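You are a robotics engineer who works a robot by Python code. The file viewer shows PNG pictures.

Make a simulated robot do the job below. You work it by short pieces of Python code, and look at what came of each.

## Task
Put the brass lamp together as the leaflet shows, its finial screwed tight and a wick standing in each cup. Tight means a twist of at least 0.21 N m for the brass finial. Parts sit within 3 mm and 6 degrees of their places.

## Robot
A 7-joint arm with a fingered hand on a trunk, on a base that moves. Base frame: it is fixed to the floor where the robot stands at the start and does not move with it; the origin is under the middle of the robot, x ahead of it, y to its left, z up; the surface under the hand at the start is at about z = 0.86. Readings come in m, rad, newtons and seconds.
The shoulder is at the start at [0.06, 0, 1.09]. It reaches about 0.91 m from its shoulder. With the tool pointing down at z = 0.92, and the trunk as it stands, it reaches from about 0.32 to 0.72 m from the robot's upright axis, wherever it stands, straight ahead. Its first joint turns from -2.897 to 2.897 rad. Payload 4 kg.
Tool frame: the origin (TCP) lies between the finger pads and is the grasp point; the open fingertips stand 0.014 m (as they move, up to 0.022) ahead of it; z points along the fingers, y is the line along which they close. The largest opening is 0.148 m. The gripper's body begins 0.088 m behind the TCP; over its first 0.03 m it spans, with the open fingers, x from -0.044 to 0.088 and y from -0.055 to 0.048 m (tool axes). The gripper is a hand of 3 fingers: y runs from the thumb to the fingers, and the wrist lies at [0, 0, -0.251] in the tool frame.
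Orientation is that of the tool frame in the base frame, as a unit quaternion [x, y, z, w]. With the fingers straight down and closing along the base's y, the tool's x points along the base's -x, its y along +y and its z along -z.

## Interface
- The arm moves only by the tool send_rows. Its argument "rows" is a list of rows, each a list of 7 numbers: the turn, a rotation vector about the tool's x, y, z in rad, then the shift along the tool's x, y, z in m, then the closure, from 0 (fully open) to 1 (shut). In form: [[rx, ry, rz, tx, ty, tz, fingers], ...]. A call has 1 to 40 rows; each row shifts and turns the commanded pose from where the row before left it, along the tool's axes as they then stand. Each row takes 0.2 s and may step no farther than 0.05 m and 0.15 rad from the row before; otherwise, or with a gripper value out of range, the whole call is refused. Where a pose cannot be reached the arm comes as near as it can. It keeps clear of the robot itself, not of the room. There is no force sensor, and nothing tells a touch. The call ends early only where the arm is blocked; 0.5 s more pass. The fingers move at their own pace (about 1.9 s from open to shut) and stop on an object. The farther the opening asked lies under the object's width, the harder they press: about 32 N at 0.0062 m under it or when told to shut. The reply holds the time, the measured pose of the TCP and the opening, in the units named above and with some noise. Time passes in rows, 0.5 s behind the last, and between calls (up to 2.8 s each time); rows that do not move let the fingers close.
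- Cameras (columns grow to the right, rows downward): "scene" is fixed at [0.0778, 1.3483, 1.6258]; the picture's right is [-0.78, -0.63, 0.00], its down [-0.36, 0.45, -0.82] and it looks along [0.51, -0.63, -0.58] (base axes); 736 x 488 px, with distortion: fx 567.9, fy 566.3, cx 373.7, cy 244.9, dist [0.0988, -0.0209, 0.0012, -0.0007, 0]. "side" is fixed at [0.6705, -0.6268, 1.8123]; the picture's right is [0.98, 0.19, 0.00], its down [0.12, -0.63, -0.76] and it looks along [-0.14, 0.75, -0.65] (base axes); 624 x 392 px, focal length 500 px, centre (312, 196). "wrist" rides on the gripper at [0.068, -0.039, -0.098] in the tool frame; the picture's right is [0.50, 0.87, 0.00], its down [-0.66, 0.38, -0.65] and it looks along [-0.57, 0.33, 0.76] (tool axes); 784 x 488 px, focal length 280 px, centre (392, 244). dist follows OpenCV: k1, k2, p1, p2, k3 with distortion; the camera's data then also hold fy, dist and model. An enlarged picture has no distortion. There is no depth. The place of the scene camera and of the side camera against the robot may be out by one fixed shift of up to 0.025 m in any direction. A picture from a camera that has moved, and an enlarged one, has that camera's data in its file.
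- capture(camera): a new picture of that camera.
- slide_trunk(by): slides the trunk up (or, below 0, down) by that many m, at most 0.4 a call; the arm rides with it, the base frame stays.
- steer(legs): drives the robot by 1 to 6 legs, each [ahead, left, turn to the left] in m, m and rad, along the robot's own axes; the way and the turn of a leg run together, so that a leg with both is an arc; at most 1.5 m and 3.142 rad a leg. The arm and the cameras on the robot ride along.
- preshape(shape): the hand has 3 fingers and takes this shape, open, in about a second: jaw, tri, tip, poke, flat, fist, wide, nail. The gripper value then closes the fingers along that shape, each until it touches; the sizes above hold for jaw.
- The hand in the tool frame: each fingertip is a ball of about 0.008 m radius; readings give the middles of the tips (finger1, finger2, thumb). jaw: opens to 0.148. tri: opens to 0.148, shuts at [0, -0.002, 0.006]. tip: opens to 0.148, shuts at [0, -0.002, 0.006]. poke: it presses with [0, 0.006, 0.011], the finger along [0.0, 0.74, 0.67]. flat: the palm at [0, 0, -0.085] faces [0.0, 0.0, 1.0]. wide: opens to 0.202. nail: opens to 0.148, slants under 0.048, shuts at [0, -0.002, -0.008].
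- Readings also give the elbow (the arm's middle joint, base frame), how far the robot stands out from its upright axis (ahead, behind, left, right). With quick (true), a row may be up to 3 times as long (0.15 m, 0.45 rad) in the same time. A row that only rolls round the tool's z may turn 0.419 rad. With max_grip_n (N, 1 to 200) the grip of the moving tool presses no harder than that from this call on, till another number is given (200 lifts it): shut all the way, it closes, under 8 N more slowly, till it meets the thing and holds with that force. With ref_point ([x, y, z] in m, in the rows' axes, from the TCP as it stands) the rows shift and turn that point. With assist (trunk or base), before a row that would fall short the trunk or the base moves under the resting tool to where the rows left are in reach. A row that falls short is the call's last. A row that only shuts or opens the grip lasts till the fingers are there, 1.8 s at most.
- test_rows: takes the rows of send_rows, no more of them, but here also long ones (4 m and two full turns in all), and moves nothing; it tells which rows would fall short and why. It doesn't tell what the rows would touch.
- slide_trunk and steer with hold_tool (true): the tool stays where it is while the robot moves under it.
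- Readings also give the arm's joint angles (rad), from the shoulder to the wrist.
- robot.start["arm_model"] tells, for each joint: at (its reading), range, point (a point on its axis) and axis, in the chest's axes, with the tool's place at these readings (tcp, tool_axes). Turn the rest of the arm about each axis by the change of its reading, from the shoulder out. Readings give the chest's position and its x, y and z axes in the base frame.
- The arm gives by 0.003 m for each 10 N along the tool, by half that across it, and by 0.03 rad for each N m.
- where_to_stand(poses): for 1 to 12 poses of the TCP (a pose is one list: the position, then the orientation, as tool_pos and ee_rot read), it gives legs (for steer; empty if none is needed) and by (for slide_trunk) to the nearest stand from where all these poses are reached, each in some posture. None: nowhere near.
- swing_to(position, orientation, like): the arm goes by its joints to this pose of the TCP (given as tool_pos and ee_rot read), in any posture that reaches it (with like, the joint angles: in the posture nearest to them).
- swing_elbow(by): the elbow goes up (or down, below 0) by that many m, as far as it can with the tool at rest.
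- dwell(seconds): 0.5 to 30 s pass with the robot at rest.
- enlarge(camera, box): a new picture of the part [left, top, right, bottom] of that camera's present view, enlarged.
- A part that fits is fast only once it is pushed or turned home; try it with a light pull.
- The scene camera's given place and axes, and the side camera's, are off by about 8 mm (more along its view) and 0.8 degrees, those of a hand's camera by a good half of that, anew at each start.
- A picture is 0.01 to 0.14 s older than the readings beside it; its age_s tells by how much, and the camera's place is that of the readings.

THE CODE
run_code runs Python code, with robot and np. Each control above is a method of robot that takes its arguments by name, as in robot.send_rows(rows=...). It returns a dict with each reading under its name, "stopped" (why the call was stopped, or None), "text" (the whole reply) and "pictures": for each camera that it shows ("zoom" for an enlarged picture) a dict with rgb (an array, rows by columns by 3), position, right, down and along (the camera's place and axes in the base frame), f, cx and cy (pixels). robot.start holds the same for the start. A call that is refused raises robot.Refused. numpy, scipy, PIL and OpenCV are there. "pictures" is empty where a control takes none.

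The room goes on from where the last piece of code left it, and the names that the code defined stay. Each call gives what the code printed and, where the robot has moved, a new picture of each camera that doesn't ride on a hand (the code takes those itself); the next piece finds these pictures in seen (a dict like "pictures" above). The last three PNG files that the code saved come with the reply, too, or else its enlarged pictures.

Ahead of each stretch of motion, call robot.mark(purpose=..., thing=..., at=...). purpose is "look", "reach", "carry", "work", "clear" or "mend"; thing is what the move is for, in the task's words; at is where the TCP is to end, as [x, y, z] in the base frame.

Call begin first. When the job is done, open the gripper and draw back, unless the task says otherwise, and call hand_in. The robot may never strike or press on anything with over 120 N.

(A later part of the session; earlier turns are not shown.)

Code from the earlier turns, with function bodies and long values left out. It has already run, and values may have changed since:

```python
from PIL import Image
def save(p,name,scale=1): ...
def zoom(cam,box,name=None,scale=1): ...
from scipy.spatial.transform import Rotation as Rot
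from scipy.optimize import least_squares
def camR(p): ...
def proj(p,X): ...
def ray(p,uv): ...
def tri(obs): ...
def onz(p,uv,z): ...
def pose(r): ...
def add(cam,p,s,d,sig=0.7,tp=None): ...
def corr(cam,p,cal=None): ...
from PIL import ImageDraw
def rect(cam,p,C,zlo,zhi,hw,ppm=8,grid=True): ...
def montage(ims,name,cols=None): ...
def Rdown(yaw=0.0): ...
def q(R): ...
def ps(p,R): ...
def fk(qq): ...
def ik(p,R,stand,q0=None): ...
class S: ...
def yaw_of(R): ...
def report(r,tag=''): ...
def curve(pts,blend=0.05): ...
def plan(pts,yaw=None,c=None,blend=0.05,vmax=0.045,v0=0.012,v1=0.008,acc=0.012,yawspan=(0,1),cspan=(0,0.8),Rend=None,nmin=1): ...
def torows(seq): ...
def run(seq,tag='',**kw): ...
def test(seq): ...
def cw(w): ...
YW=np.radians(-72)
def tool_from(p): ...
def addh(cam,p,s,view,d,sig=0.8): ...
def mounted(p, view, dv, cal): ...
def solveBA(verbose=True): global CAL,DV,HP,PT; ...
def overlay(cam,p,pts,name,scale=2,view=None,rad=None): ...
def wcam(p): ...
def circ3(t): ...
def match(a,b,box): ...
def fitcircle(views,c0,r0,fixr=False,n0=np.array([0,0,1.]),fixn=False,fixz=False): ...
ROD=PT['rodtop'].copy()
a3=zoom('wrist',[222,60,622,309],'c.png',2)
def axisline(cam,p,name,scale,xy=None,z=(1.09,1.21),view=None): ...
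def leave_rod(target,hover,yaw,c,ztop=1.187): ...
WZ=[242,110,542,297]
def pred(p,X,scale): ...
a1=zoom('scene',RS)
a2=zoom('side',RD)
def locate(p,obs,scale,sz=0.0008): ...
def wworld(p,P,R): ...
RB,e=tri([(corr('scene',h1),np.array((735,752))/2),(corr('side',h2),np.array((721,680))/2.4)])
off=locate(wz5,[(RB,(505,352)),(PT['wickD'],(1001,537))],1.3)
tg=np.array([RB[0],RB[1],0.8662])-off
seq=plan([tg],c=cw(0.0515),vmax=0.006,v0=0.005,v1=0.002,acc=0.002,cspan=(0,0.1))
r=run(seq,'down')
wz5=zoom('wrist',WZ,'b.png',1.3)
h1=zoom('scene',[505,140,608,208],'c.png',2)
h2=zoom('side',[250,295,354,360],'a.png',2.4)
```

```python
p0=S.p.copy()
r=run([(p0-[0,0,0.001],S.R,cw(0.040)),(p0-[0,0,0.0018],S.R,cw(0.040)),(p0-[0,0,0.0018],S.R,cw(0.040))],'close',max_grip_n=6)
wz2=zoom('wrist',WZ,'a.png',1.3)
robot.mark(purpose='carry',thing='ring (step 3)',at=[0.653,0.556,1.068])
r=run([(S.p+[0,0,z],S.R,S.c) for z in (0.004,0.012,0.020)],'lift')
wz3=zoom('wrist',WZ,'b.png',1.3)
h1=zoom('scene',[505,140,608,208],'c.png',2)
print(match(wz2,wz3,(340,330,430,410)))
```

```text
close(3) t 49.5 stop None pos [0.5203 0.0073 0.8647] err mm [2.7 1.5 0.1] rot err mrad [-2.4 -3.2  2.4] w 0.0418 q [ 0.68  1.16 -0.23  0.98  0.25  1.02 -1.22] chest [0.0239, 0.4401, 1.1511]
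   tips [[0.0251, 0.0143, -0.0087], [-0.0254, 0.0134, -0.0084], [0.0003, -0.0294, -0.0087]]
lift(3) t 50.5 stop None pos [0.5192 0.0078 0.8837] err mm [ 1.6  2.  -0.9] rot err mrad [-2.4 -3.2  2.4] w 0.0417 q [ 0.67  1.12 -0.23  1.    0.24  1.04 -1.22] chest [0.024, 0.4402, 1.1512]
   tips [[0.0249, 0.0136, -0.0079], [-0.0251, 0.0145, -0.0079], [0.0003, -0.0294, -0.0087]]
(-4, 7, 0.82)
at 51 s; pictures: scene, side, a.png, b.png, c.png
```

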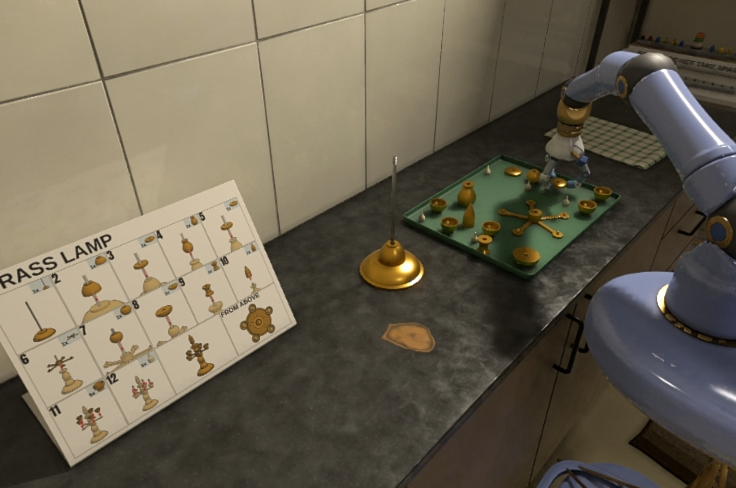

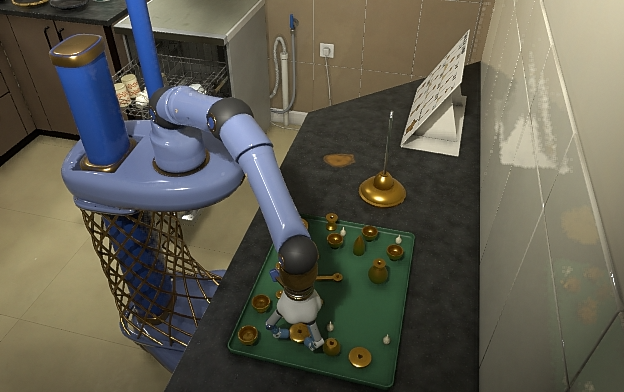

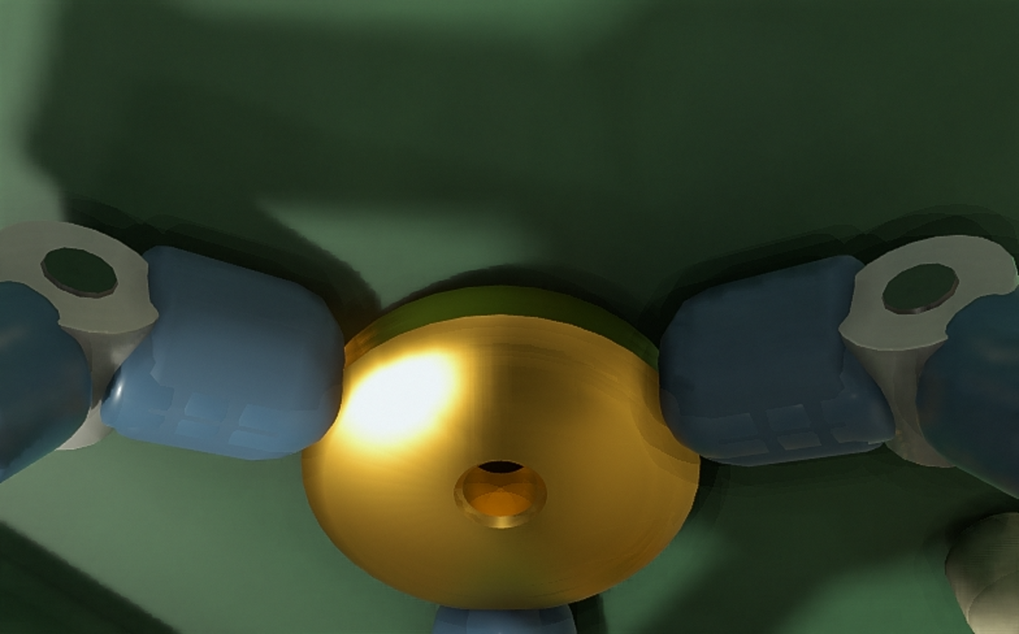

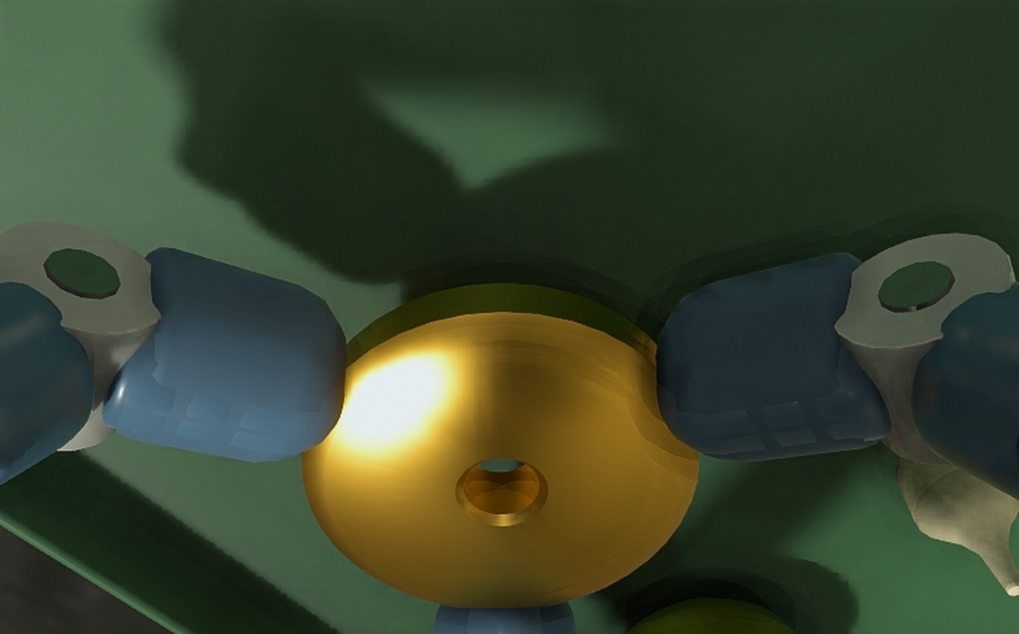

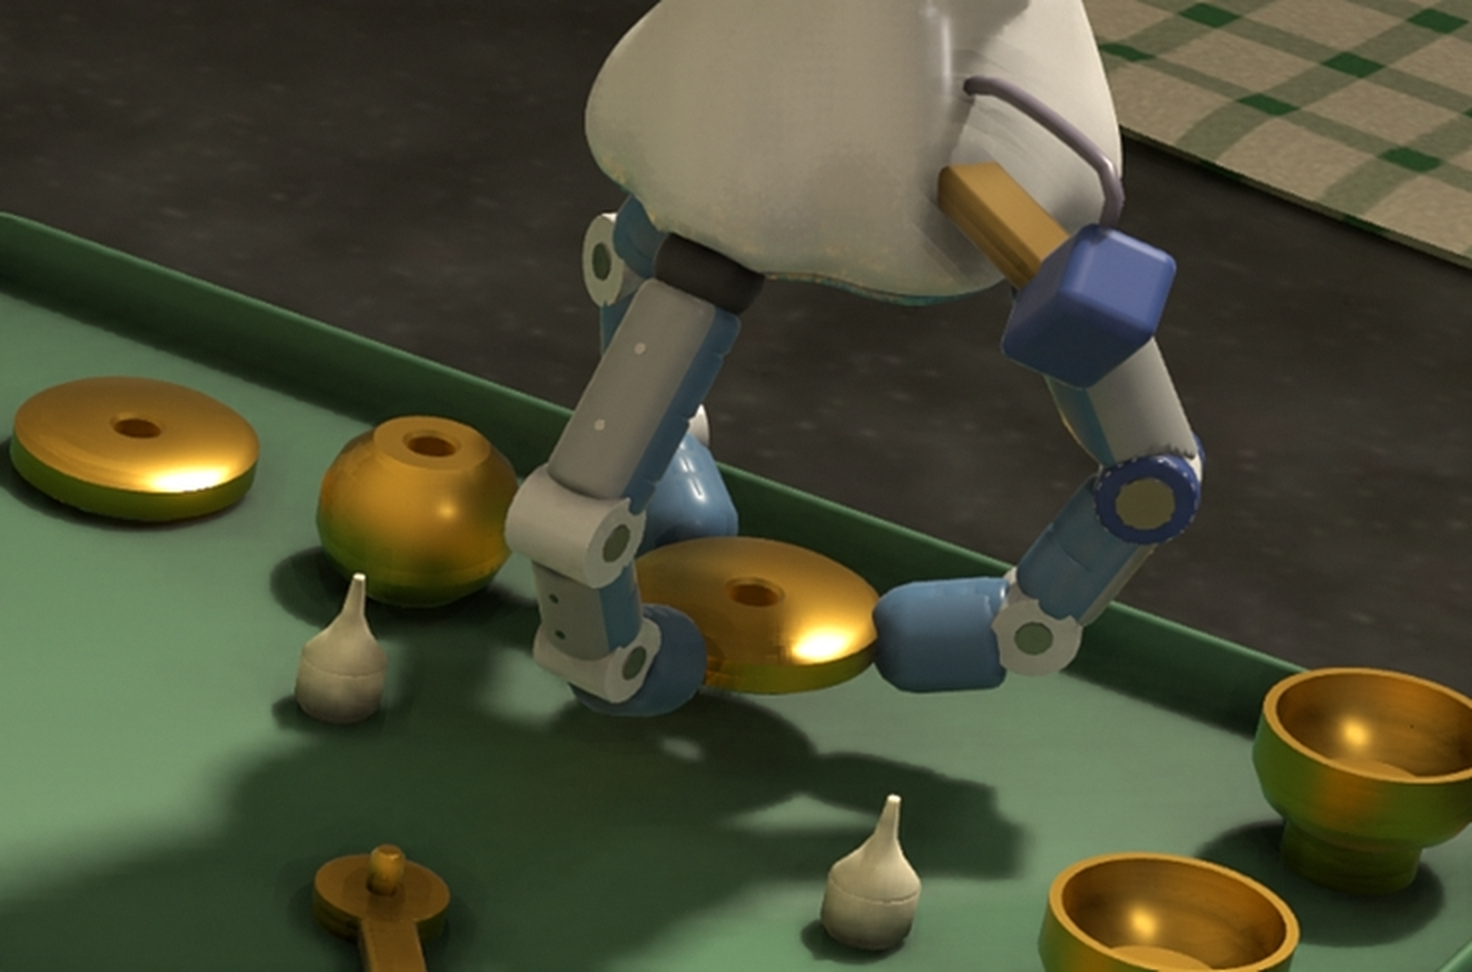

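```python
hb=onz(wcam(wz3),np.array((502,492))/1.3,-0.012); print('hole in tool',hb)
OFFROD=np.array([0.0008,0.0010,-0.0008])
def to_rod(hb,zhover,R1=None,ztop=None,vmax=0.04,acc=0.008,lift=0.96):
    R1=Rdown(YW) if R1 is None else R1
    o=R1@np.array([hb[0],hb[1],0]); t=np.array([ROD[0]-o[0],ROD[1]-o[1],zhover])-OFFROD
    ztop=ztop or zhover+0.022
    v=t[:2]-S.p[:2]; v/=np.linalg.norm(v)
    return plan([[S.p[0],S.p[1],lift],[t[0]-v[0]*0.11,t[1]-v[1]*0.11,ztop],[t[0],t[1],ztop],t],Rend=R1,blend=[0.04,0.04,0.018],vmax=vmax,v0=0.01,v1=0.004,acc=acc,yawspan=(0.2,0.8))
seq=to_rod(hb,1.150)
for s_ in seq[-7:]: print(np.round(s_[0],4))
test(seq); r=run(seq,'over rod')
def rodlook(z=(1.09,1.21)):
    global a1,a2,a3
    a3=zoom('wrist',WZ,'c.png',1.3); a1=zoom('scene',[335,105,458,187]); a2=zoom('side',[340,75,444,140])
    axisline('scene',a1,'a.png',2,z=z);axisline('side',a2,'b.png',2.4,z=z)
rodlook()
```

```text
hole in tool [-0.00048263  0.00041016 -0.012     ]
[0.6204 0.4259 1.1605]
[0.6295 0.4634 1.1703]
[0.6384 0.4998 1.172 ]
[0.6455 0.5287 1.172 ]
[0.6506 0.5494 1.1689]
[0.652  0.5553 1.1569]
[0.652  0.5555 1.1508]
every row is in reach
fingertips at the last pose, as now bent (base frame): [[0.658, 0.585, 1.158], [0.675, 0.538, 1.158], [0.625, 0.548, 1.158]]
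over rod(21) t 55.0 stop None pos [0.6535 0.5574 1.1518] err mm [1.5 1.9 1. ] rot err mrad [-2.4 -3.2  2.4] w 0.0413 q [-0.29  0.76 -0.21  0.84  0.14  1.55 -0.18] chest [0.0225, 0.4409, 1.1538]
   tips [[0.0249, 0.0136, -0.0079], [-0.0259, 0.0142, -0.0076], [0.0003, -0.0294, -0.0087]]
at 55 s; pictures: scene, side, c.png, a.png, b.png
```

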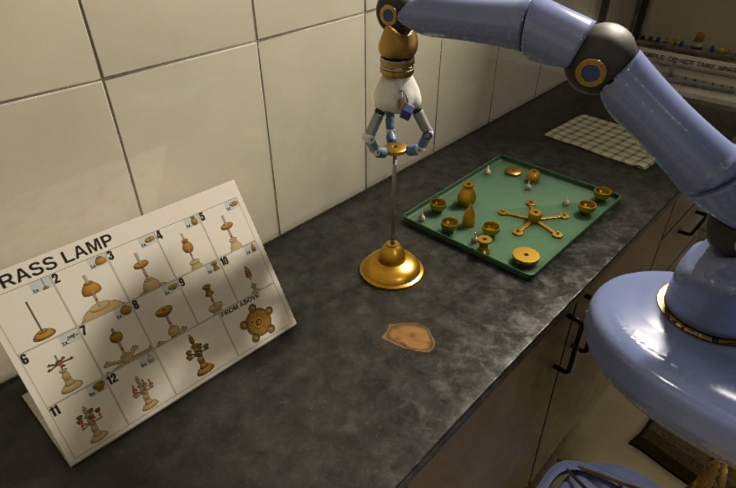

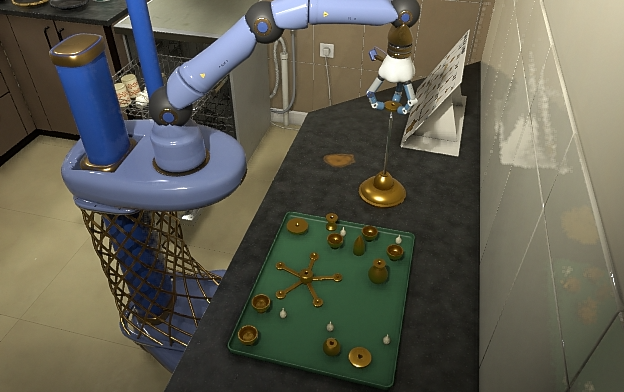

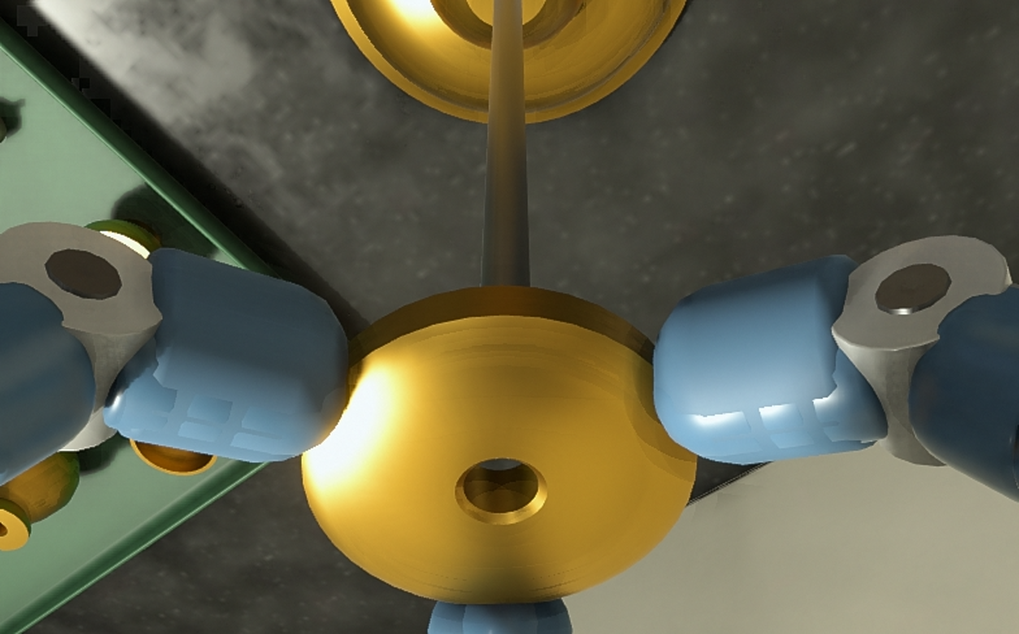

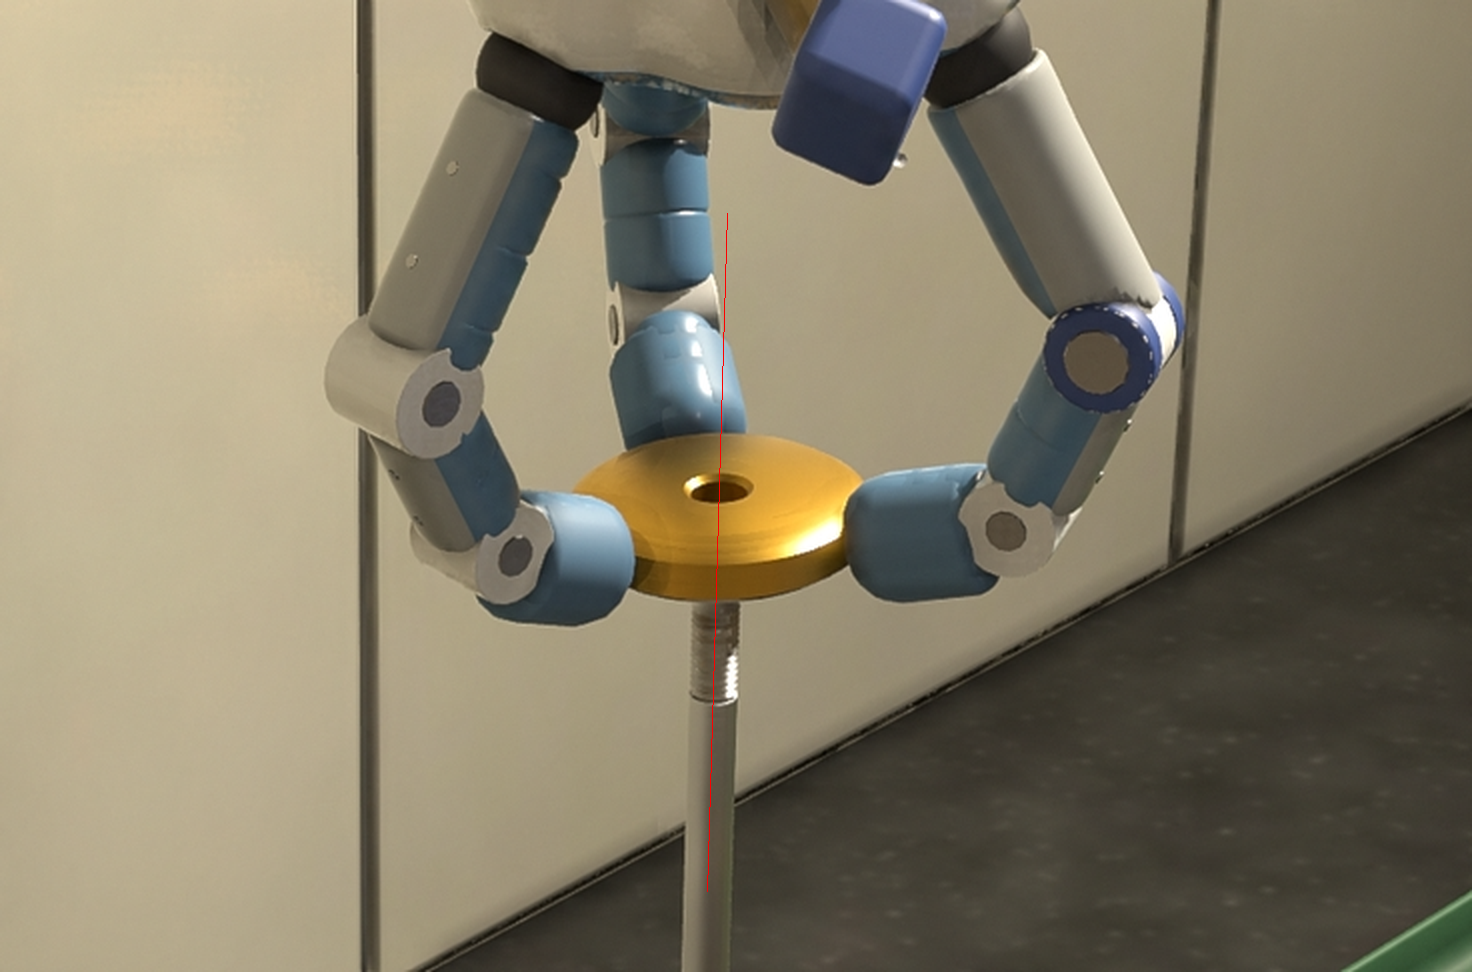

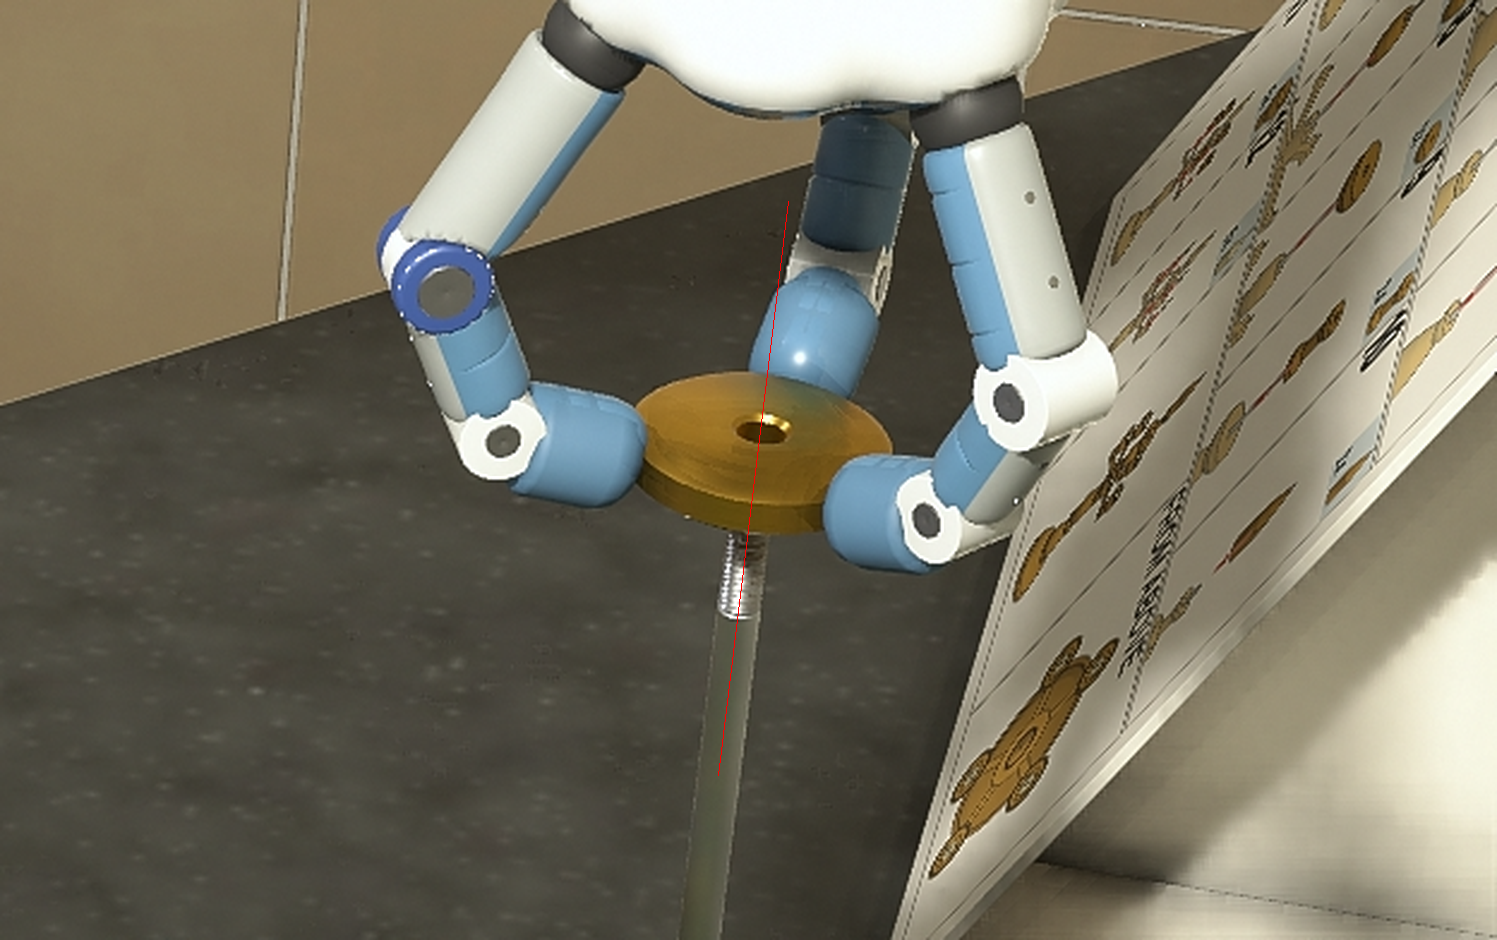

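```python
def descend(zend,dxy=(0,0),slow=0.012,vmax=0.016,R1=None):
    p0=S.p.copy(); seq=[]; z=p0[2]; v=0.003; R1=S.R if R1 is None else R1
    while z>zend+1e-6:
        done=p0[2]-z; rem=z-zend
        v=0.0035 if done<slow else min(vmax,v+0.004)
        v=min(v,max(0.003,np.sqrt(2*0.003*rem)-0.001)); z=max(zend,z-v)
        if z-zend<0.001: z=zend
        seq.append((np.array([p0[0]+dxy[0],p0[1]+dxy[1],z]),R1,S.c))
    return seq
r=run(descend(1.069,(-0.0003,-0.0002)),'down rod')
a3b=zoom('wrist',WZ,'c.png',1.3); print(match(a3,a3b,(280,200,340,300)))
if abs(pose(r)[0][2]-S.p[2])<0.003 and r['stopped'] is None:
    robot.mark(purpose='clear',thing='ring (step 3)',at=[0.653,0.556,1.17])
    r=run([(S.p,S.R,cw(0.056))],'release',max_grip_n=15)
a1=zoom('scene',[330,195,460,282],'a.png',1.5)
```

```text
down rod(11) t 57.5 stop None pos [0.6544 0.5573 1.0678] err mm [ 2.7  2.  -1.2] rot err mrad [-2.4 -3.2  2.4] w 0.0414 q [-0.3   0.78 -0.2   1.07  0.14  1.3  -0.19] chest [0.0227, 0.441, 1.1538]
   tips [[0.0243, 0.0146, -0.0092], [-0.0259, 0.0142, -0.0076], [0.0003, -0.0294, -0.0087]]
(-1, 3, 0.99)
release(1) t 58.7 stop None pos [0.6533 0.5565 1.0683] err mm [ 1.6  1.2 -0.7] rot err mrad [-2.4 -3.2  2.4] w 0.0538 q [-0.3   0.78 -0.2   1.07  0.14  1.3  -0.19] chest [0.0226, 0.441, 1.1538]
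   tips [[0.0302, 0.0164, -0.0039], [-0.0312, 0.0178, -0.003], [0.0003, -0.0351, -0.004]]
at 59 s; pictures: scene, side, c.png, a.png
```

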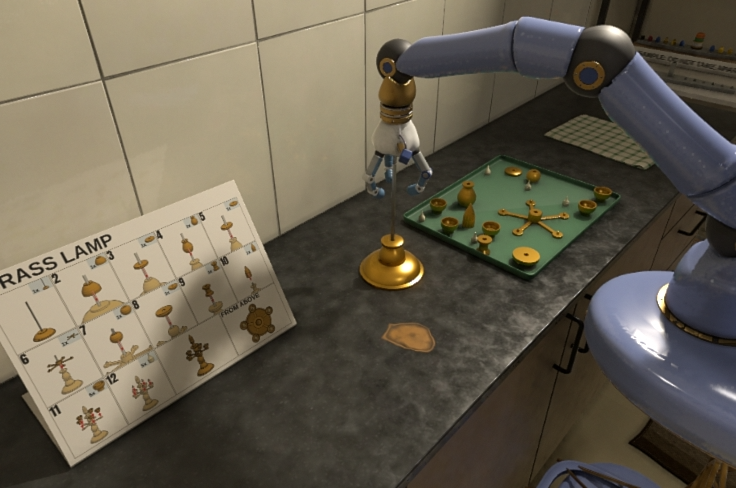

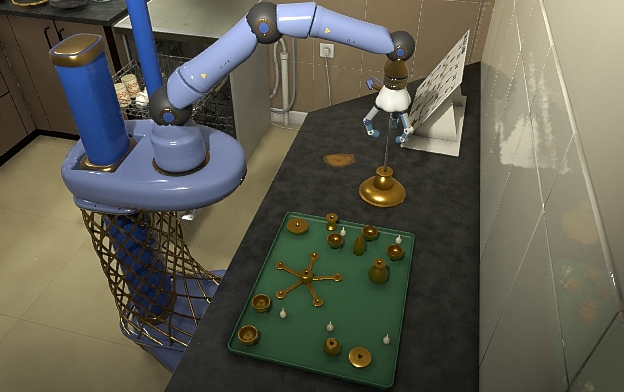

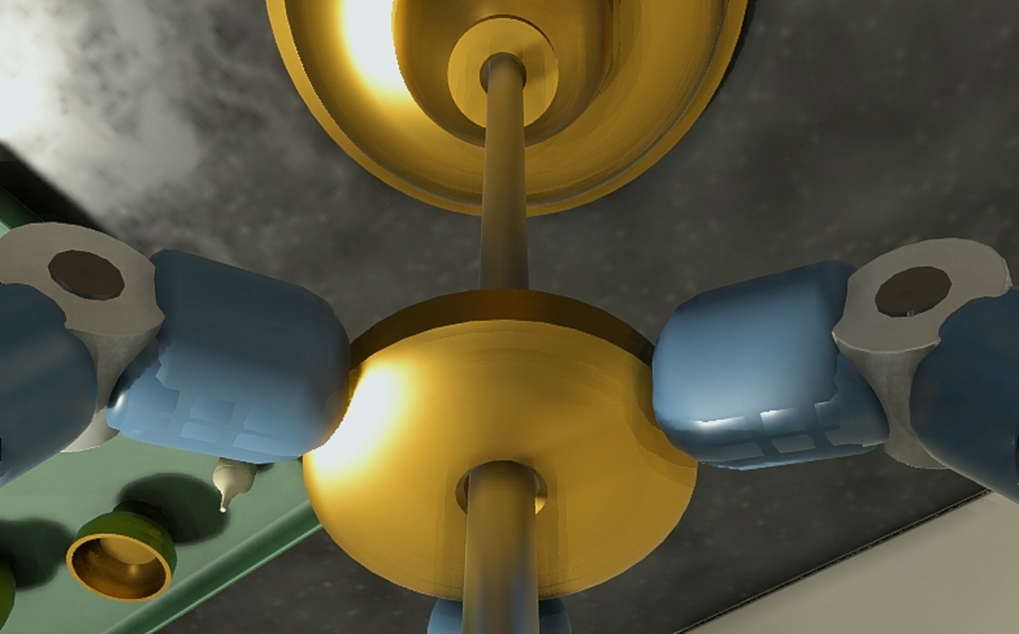

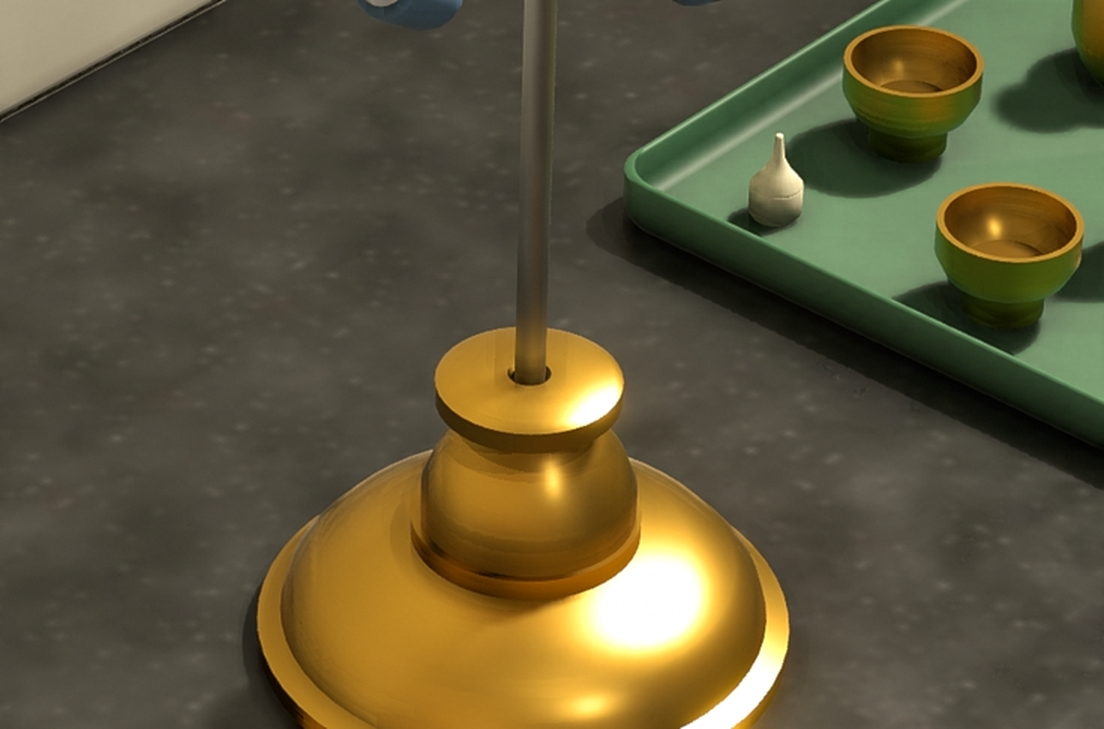

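```python
OFFT=np.array([0.0015,0.0008,-0.0005])
def leave_rod(target,hover,yaw,c,ztop=1.178,pre=0.06):
    t=np.array(target,float)[:2]-OFFT[:2]
    v=t[:2]-S.p[:2]; v/=np.linalg.norm(v)
    return plan([[S.p[0],S.p[1],ztop],[S.p[0]+v[0]*0.085,S.p[1]+v[1]*0.085,ztop-0.004],[t[0],t[1],hover+pre],[t[0],t[1],hover]],yaw=yaw,c=c,blend=[0.02,0.04,0.04],vmax=0.045,v0=0.012,v1=0.008,acc=0.010,yawspan=(0.3,0.85),cspan=(0.3,0.6))
d=PT['vase']
seq=leave_rod(d,0.912,np.radians(-52),S.c,pre=0.075)
for s_ in seq: print(np.round(s_[0],3),end='')
test(seq)
robot.mark(purpose='reach',thing='vase (step 4)',at=[float(d[0]),float(d[1]),0.877])
r=run(seq,'over vase')
WZ2=[222,130,562,342]
wz=zoom('wrist',WZ2,'a.png',1.3); print(pred(wz,d,1.3))
h1=zoom('scene',[410,145,533,227],'c.png',1.5)
```

```text
[0.652 0.555 1.086][0.652 0.555 1.112][0.652 0.555 1.148][0.653 0.535 1.177][0.655 0.491 1.174][0.657 0.451 1.159][0.659 0.415 1.134][0.661 0.38  1.108][0.662 0.345 1.083][0.664 0.309 1.057][0.666 0.274 1.032][0.668 0.239 1.006][0.669 0.216 0.974][0.669 0.212 0.944][0.669 0.212 0.924][0.669 0.212 0.912]every row is in reach
fingertips at the last pose, as now bent (base frame): [[0.666, 0.248, 0.916], [0.704, 0.2, 0.915], [0.643, 0.192, 0.916]]
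over vase(16) t 62.5 stop None pos [0.6709 0.2136 0.912 ] err mm [1.7 1.6 0. ] rot err mrad [-1.8  0.9 -3.6] w 0.0538 q [ 0.31  1.13 -0.14  0.87  0.14  1.14 -1.09] chest [0.0225, 0.4409, 1.1541]
   tips [[0.031, 0.0176, -0.0039], [-0.0312, 0.0178, -0.003], [0.0003, -0.0351, -0.004]]
[511.7 393.1]
at 62 s; pictures: scene, side, a.png, c.png
```

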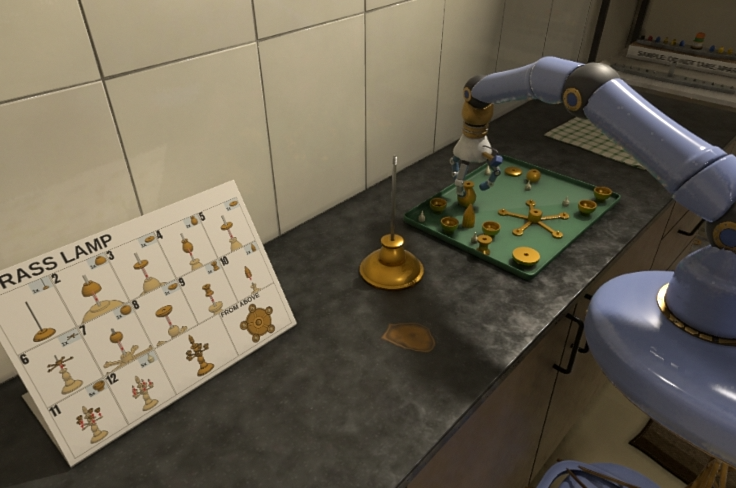

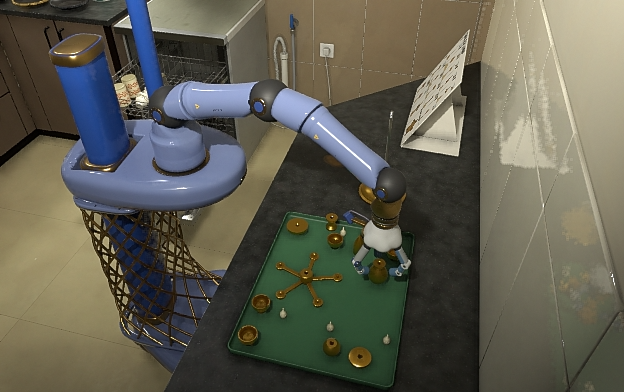

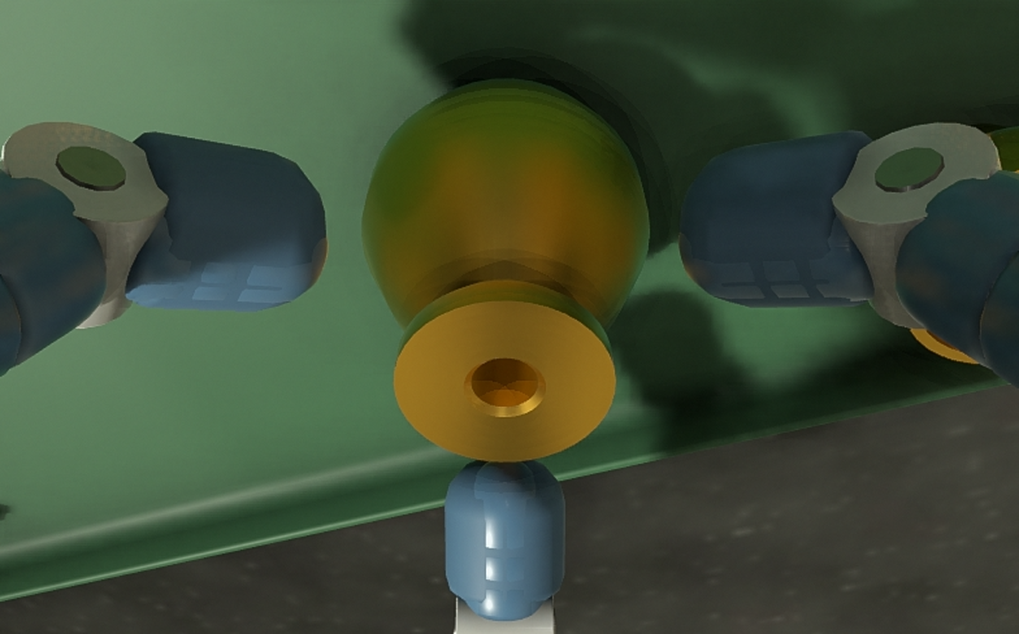

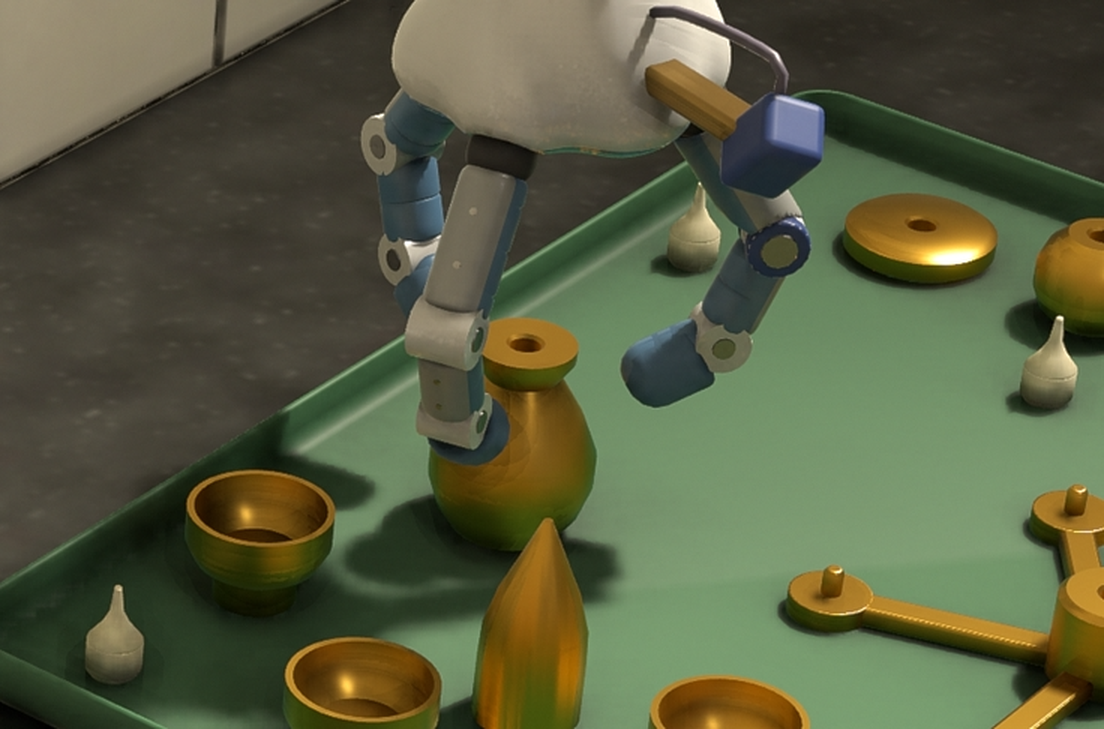

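```python
off=locate(wz,[(d,(504,386))],1.3)
r=run(plan([np.array([d[0],d[1],0.8765])-off],vmax=0.012,v0=0.008,v1=0.003,acc=0.003),'down')
r=run([(S.p,S.R,cw(0.038))],'close',max_grip_n=14)
WZ3=[222,180,562,392]
wz2=zoom('wrist',WZ3,'a.png',1.3)
robot.mark(purpose='carry',thing='vase (step 4)',at=[0.653,0.556,1.069])
r=run([(S.p+[0,0,z],S.R,S.c) for z in (0.003,0.009,0.018)],'lift')
wz3=zoom('wrist',WZ3,'b.png',1.3)
h1=zoom('scene',[410,145,533,227],'c.png',1.5)
```

```text
tool [0.6701 0.2127 0.9128] actual-cmd mm [0.9 0.7 0.8] prior [0.1 1.  0.7] res [0. 0.]
down(5) t 63.7 stop None pos [0.671  0.2141 0.8753] err mm [ 1.2  2.1 -0.4] rot err mrad [-1.8  0.9 -3.6] w 0.0538 q [ 0.32  1.21 -0.13  0.84  0.14  1.1  -1.09] chest [0.0226, 0.4409, 1.1541]
   tips [[0.031, 0.0176, -0.0039], [-0.0312, 0.0178, -0.003], [0.0003, -0.0351, -0.004]]
close(1) t 65.6 stop None pos [0.6709 0.214  0.8748] err mm [ 1.1  2.  -0.9] rot err mrad [-1.8  0.9 -3.6] w 0.0407 q [ 0.32  1.21 -0.13  0.84  0.14  1.1  -1.09] chest [0.0227, 0.4408, 1.1541]
   tips [[0.0245, 0.0143, -0.009], [-0.0243, 0.0133, -0.0099], [0.0, -0.0304, -0.0061]]
lift(3) t 66.7 stop None pos [0.6715 0.2139 0.8941] err mm [1.7 1.9 0.4] rot err mrad [-1.8  0.9 -3.6] w 0.0409 q [ 0.32  1.17 -0.13  0.86  0.13  1.12 -1.09] chest [0.023, 0.4408, 1.1541]
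   tips [[0.024, 0.0136, -0.0086], [-0.0243, 0.0133, -0.0099], [0.0, -0.0304, -0.0061]]
at 67 s; pictures: scene, side, a.png, b.png, c.png
```

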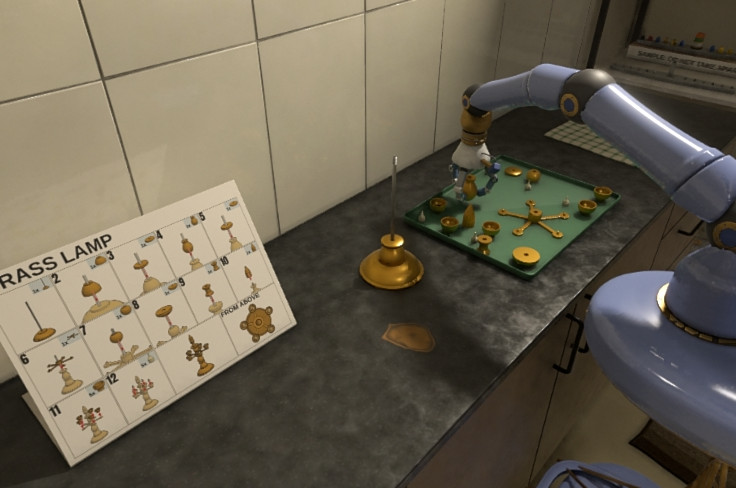

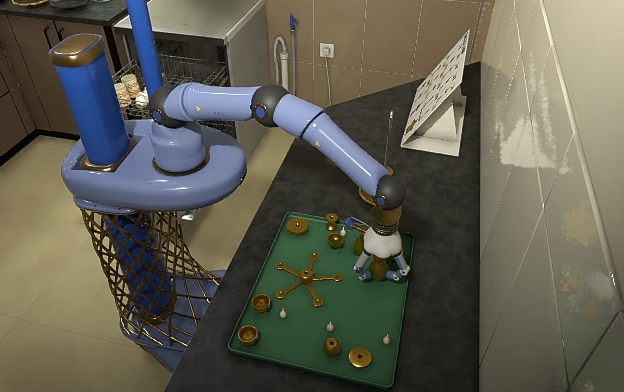

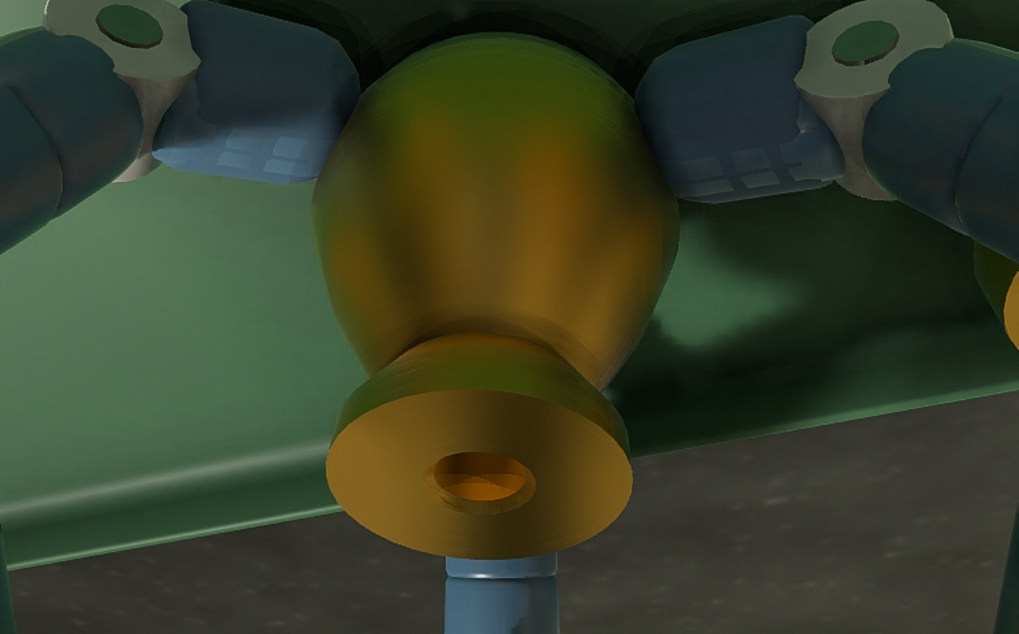

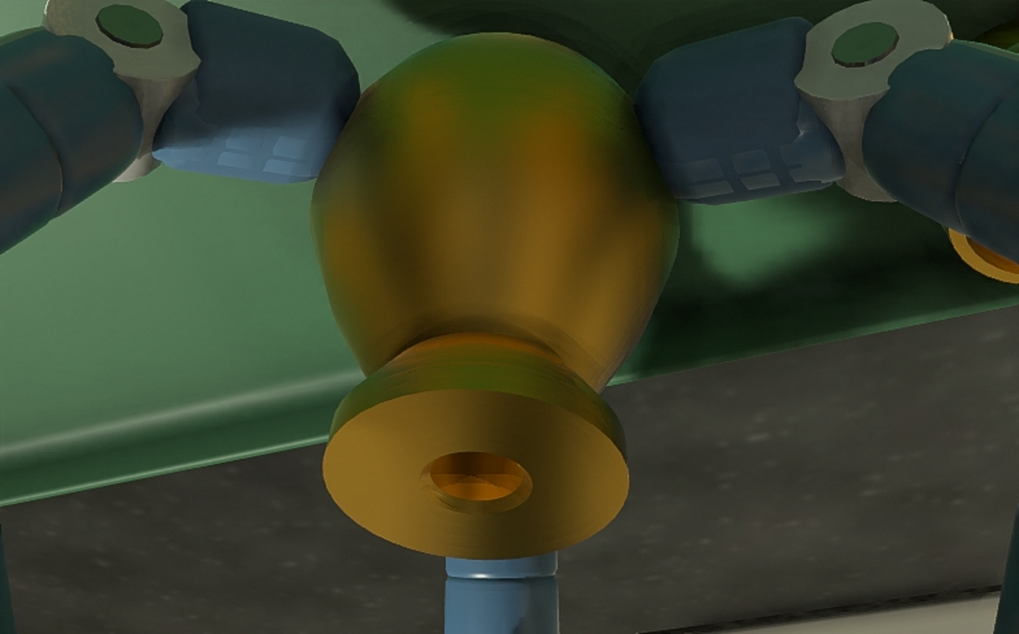

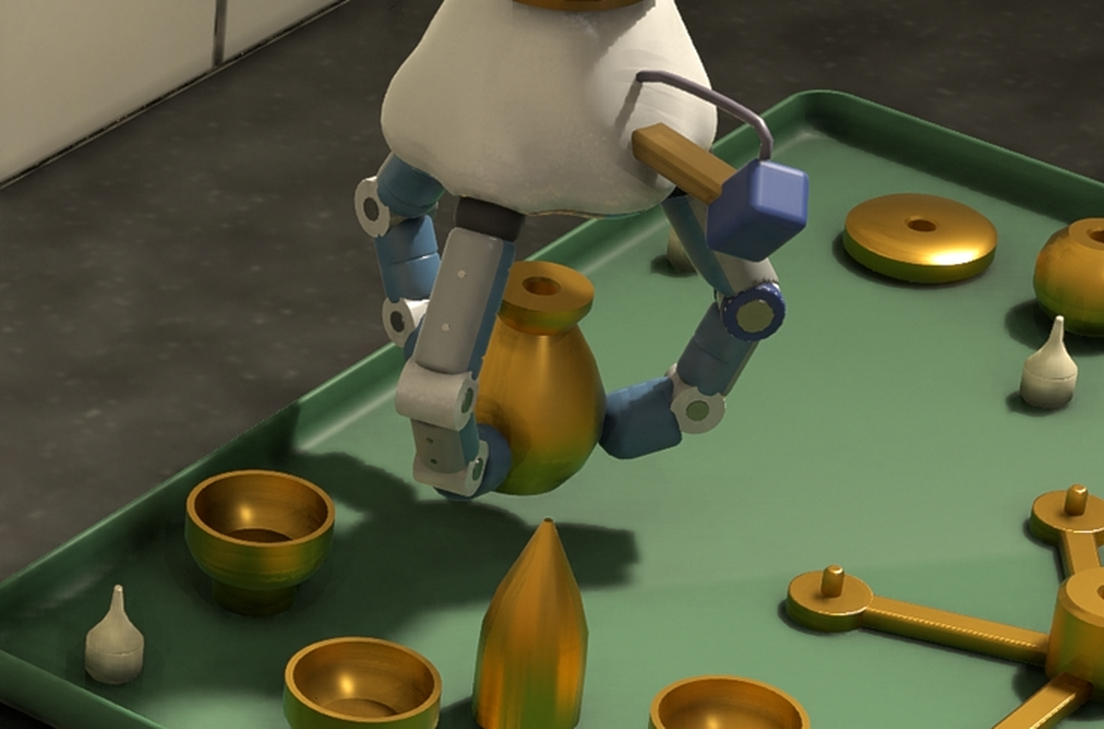

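```python
from scipy.ndimage import map_coordinates, gaussian_filter
def circ_pts(c,n,r,th):
    n=n/np.linalg.norm(n); a=np.cross(n,[0,1,0.]);a/=np.linalg.norm(a); b=np.cross(n,a)
    return c+r*(np.cos(th)[:,None]*a+np.sin(th)[:,None]*b)
def autocircle(views,c0,r0,n0=(0,0),sr=0.0001,sz=0.003,sn=0.2,wins=(7,4,2.5,2),draw=None,N=90):
    # views: list of (camera dict in the same frame, rgb)
    x=np.r_[c0,n0,r0].astype(float); th=np.linspace(0,2*np.pi,N,endpoint=False)
    ims=[gaussian_filter(np.asarray(im).astype(float),(0.6,0.6,0)) for C,im in views]
    for win in wins:
        data=[]
        for (C,_),im in zip(views,ims):
            n=np.array([x[3],x[4],1.]); uv=proj(C,circ_pts(x[:3],n,x[5],th)); t=proj(C,circ_pts(x[:3],n,x[5],th+0.01))-uv
            nr=np.c_[t[:,1],-t[:,0]]; nr/=np.linalg.norm(nr,axis=1)[:,None]
            s=np.arange(-win,win+0.01,0.2); P=uv[:,None,:]+s[None,:,None]*nr[:,None,:]
            prof=np.stack([map_coordinates(im[...,k],[P[...,1]-0.5,P[...,0]-0.5],order=1,mode='nearest') for k in range(3)],-1)
            g=np.linalg.norm(prof[:,6:]-prof[:,:-6],axis=-1); k=g.argmax(1); gm=g.max(1)
            ok=(gm>7)&(k>0)&(k<g.shape[1]-1); e=uv+(s[k+3])[:,None]*nr
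            data.append((C,th[ok],e[ok],nr[ok]))
        def f(y):
            n=np.array([y[3],y[4],1.]); out=[((proj(C,circ_pts(y[:3],n,y[5],t_))-e)*nr).sum(1)/0.4 for C,t_,e,nr in data]
            return np.concatenate(out)
        def g_(y):
            r_=f(y); return np.r_[np.sign(r_)*np.sqrt(np.log1p(r_**2)),(y[5]-r0)/sr,(y[2]-c0[2])/sz,(y[3]-n0[0])/sn,(y[4]-n0[1])/sn]
        x=least_squares(g_,x,x_scale=[1e-3]*3+[.03,.03,1e-3]).x
    res=f(x); inl=(np.abs(res)<1.5).mean()*len(res)/N/len(views)
    if draw:
        tiles=[]
        for C,im in views:
            uv=proj(C,circ_pts(x[:3],np.array([x[3],x[4],1.]),x[5],th)); m=uv.mean(0); h=np.abs(uv-m).max()*1.5; l,t=int(m[0]-h),int(m[1]-h); w=int(2*h)
            T=Image.fromarray(np.asarray(im).astype(np.uint8)).crop((l,t,l+w,t+w)).resize((420,420),Image.LANCZOS); dd=ImageDraw.Draw(T)
            for u,v in (uv-[l,t])*420/w: dd.ellipse([u-1,v-1,u+1,v+1],fill=(255,0,0))
            tiles.append(T)
        montage(tiles,draw)
    return x,round(inl,2)
# rim radius from the view with the vase standing
c=onz(wcam(wz),np.array((504,386))/1.3,-0.0144); print(autocircle([(wcam(wz),wz['rgb'])],c,0.0152,sr=0.001,sz=0.0003,sn=0.2))
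for w_,uv in((wz2,(480,482)),(wz3,(476,482))):
    c=onz(wcam(w_),np.array(uv)/1.3,-0.0507); print(c,autocircle([(wcam(w_),w_['rgb'])],c,0.0152,sr=0.001,sz=0.0005,draw='a.png'))
for uv in [(311,215),(679,225)]: print(ray(wcam(wz3),np.array(uv)/1.3))
print(circ3(S.last['fingertips']))
```

```text
(array([-0.00072883,  0.00088276, -0.01439418,  0.00134501, -0.00175817,
        0.01488104]), np.float64(0.99))
[-0.00110795 -0.00159464 -0.0507    ] (array([-0.00159864, -0.00141997, -0.0507217 , -0.00150717,  0.03470484,
        0.01542612]), np.float64(0.98))
[-0.00130959 -0.00194309 -0.0507    ] (array([-0.00176048, -0.00173701, -0.05072175,  0.00035807,  0.04067242,
        0.01542515]), np.float64(0.97))
[-0.67981987  0.12572118  0.72252276]
[-0.47679192  0.50404885  0.72014181]
(array([-5.51274788e-05, -1.82447592e-03]), np.float64(0.02857557725482929))
at 67 s; pictures: a.png
```

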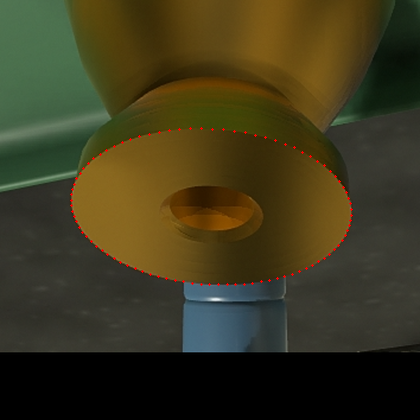

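```python
R1=Rdown(YW)@Rot.from_rotvec([0.041,0,0]).as_matrix()
def to_rod(hb,zbot,R1=None,up=0.018,vmax=0.04,acc=0.008,lift=0.96,off=None):
    R1=Rdown(YW) if R1 is None else R1; off=OFFROD if off is None else off
    t=np.array([ROD[0],ROD[1],zbot])-R1@np.array(hb)-off
    ztop=t[2]+up
    v=t[:2]-S.p[:2]; v/=np.linalg.norm(v)
    return plan([[S.p[0],S.p[1],lift],[t[0]-v[0]*0.10,t[1]-v[1]*0.10,ztop],[t[0],t[1],ztop],t],Rend=R1,blend=[0.04,0.04,0.016],vmax=vmax,v0=0.01,v1=0.004,acc=acc,yawspan=(0.25,0.8))
OFFROD=np.array([0.0010,0.0010,0.0])
seq=to_rod([0,-0.0001,0.0086],1.151,R1,lift=0.98)
for s_ in seq[-7:]: print(np.round(s_[0],4),end='')
test(seq); r=run(seq,'over rod')
def rodlook(z=(1.09,1.23),wbox=WZ3):
    global a1,a2,a3
    a3=zoom('wrist',wbox,'c.png',1.3); a1=zoom('scene',[335,100,458,182]); a2=zoom('side',[340,70,444,135])
    axisline('scene',a1,'a.png',2,z=z);axisline('side',a2,'b.png',2.4,z=z)
rodlook()
c=onz(wcam(a3),np.array((476,482))/1.3,-0.0518); xw=autocircle([(wcam(a3),a3['rgb'])],c,0.01505,sr=0.00002); print(xw)
xf=autocircle([(corr('scene',a1),a1['rgb']),(corr('side',a2),a2['rgb'])],[ROD[0],ROD[1],1.2114],0.01505,sr=0.0002); print(np.round(xf[0]-np.r_[ROD[:2],0,0,0,0],4),xf[1])
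```

```text
[0.6589 0.4311 1.1575][0.6573 0.4652 1.1736][0.6556 0.4997 1.1776][0.6542 0.5273 1.1776][0.6532 0.5476 1.1761][0.6528 0.555  1.1657][0.6528 0.5553 1.1596]every row is in reach
fingertips at the last pose, as now bent (base frame): [[0.66, 0.584, 1.167], [0.674, 0.539, 1.169], [0.625, 0.548, 1.166]]
over rod(17) t 70.3 stop None pos [0.6523 0.5571 1.1594] err mm [-0.5  1.8 -0.2] rot err mrad [ 0.8 -0.8 -3.2] w 0.0406 q [-0.28  0.83 -0.2   0.7   0.14  1.67 -0.16] chest [0.0225, 0.441, 1.1534]
   tips [[0.024, 0.0136, -0.0086], [-0.024, 0.0132, -0.0095], [0.0002, -0.0298, -0.0072]]
(array([ 0.00046093, -0.0018551 , -0.05195809, -0.0138446 ,  0.03360528,
        0.01504999]), np.float64(0.48))
[-4.0000e-04  1.1000e-03  1.2115e+00  1.7900e-02 -4.7000e-03  1.4900e-02] 0.96
at 70 s; pictures: scene, side, c.png, a.png, b.png
```

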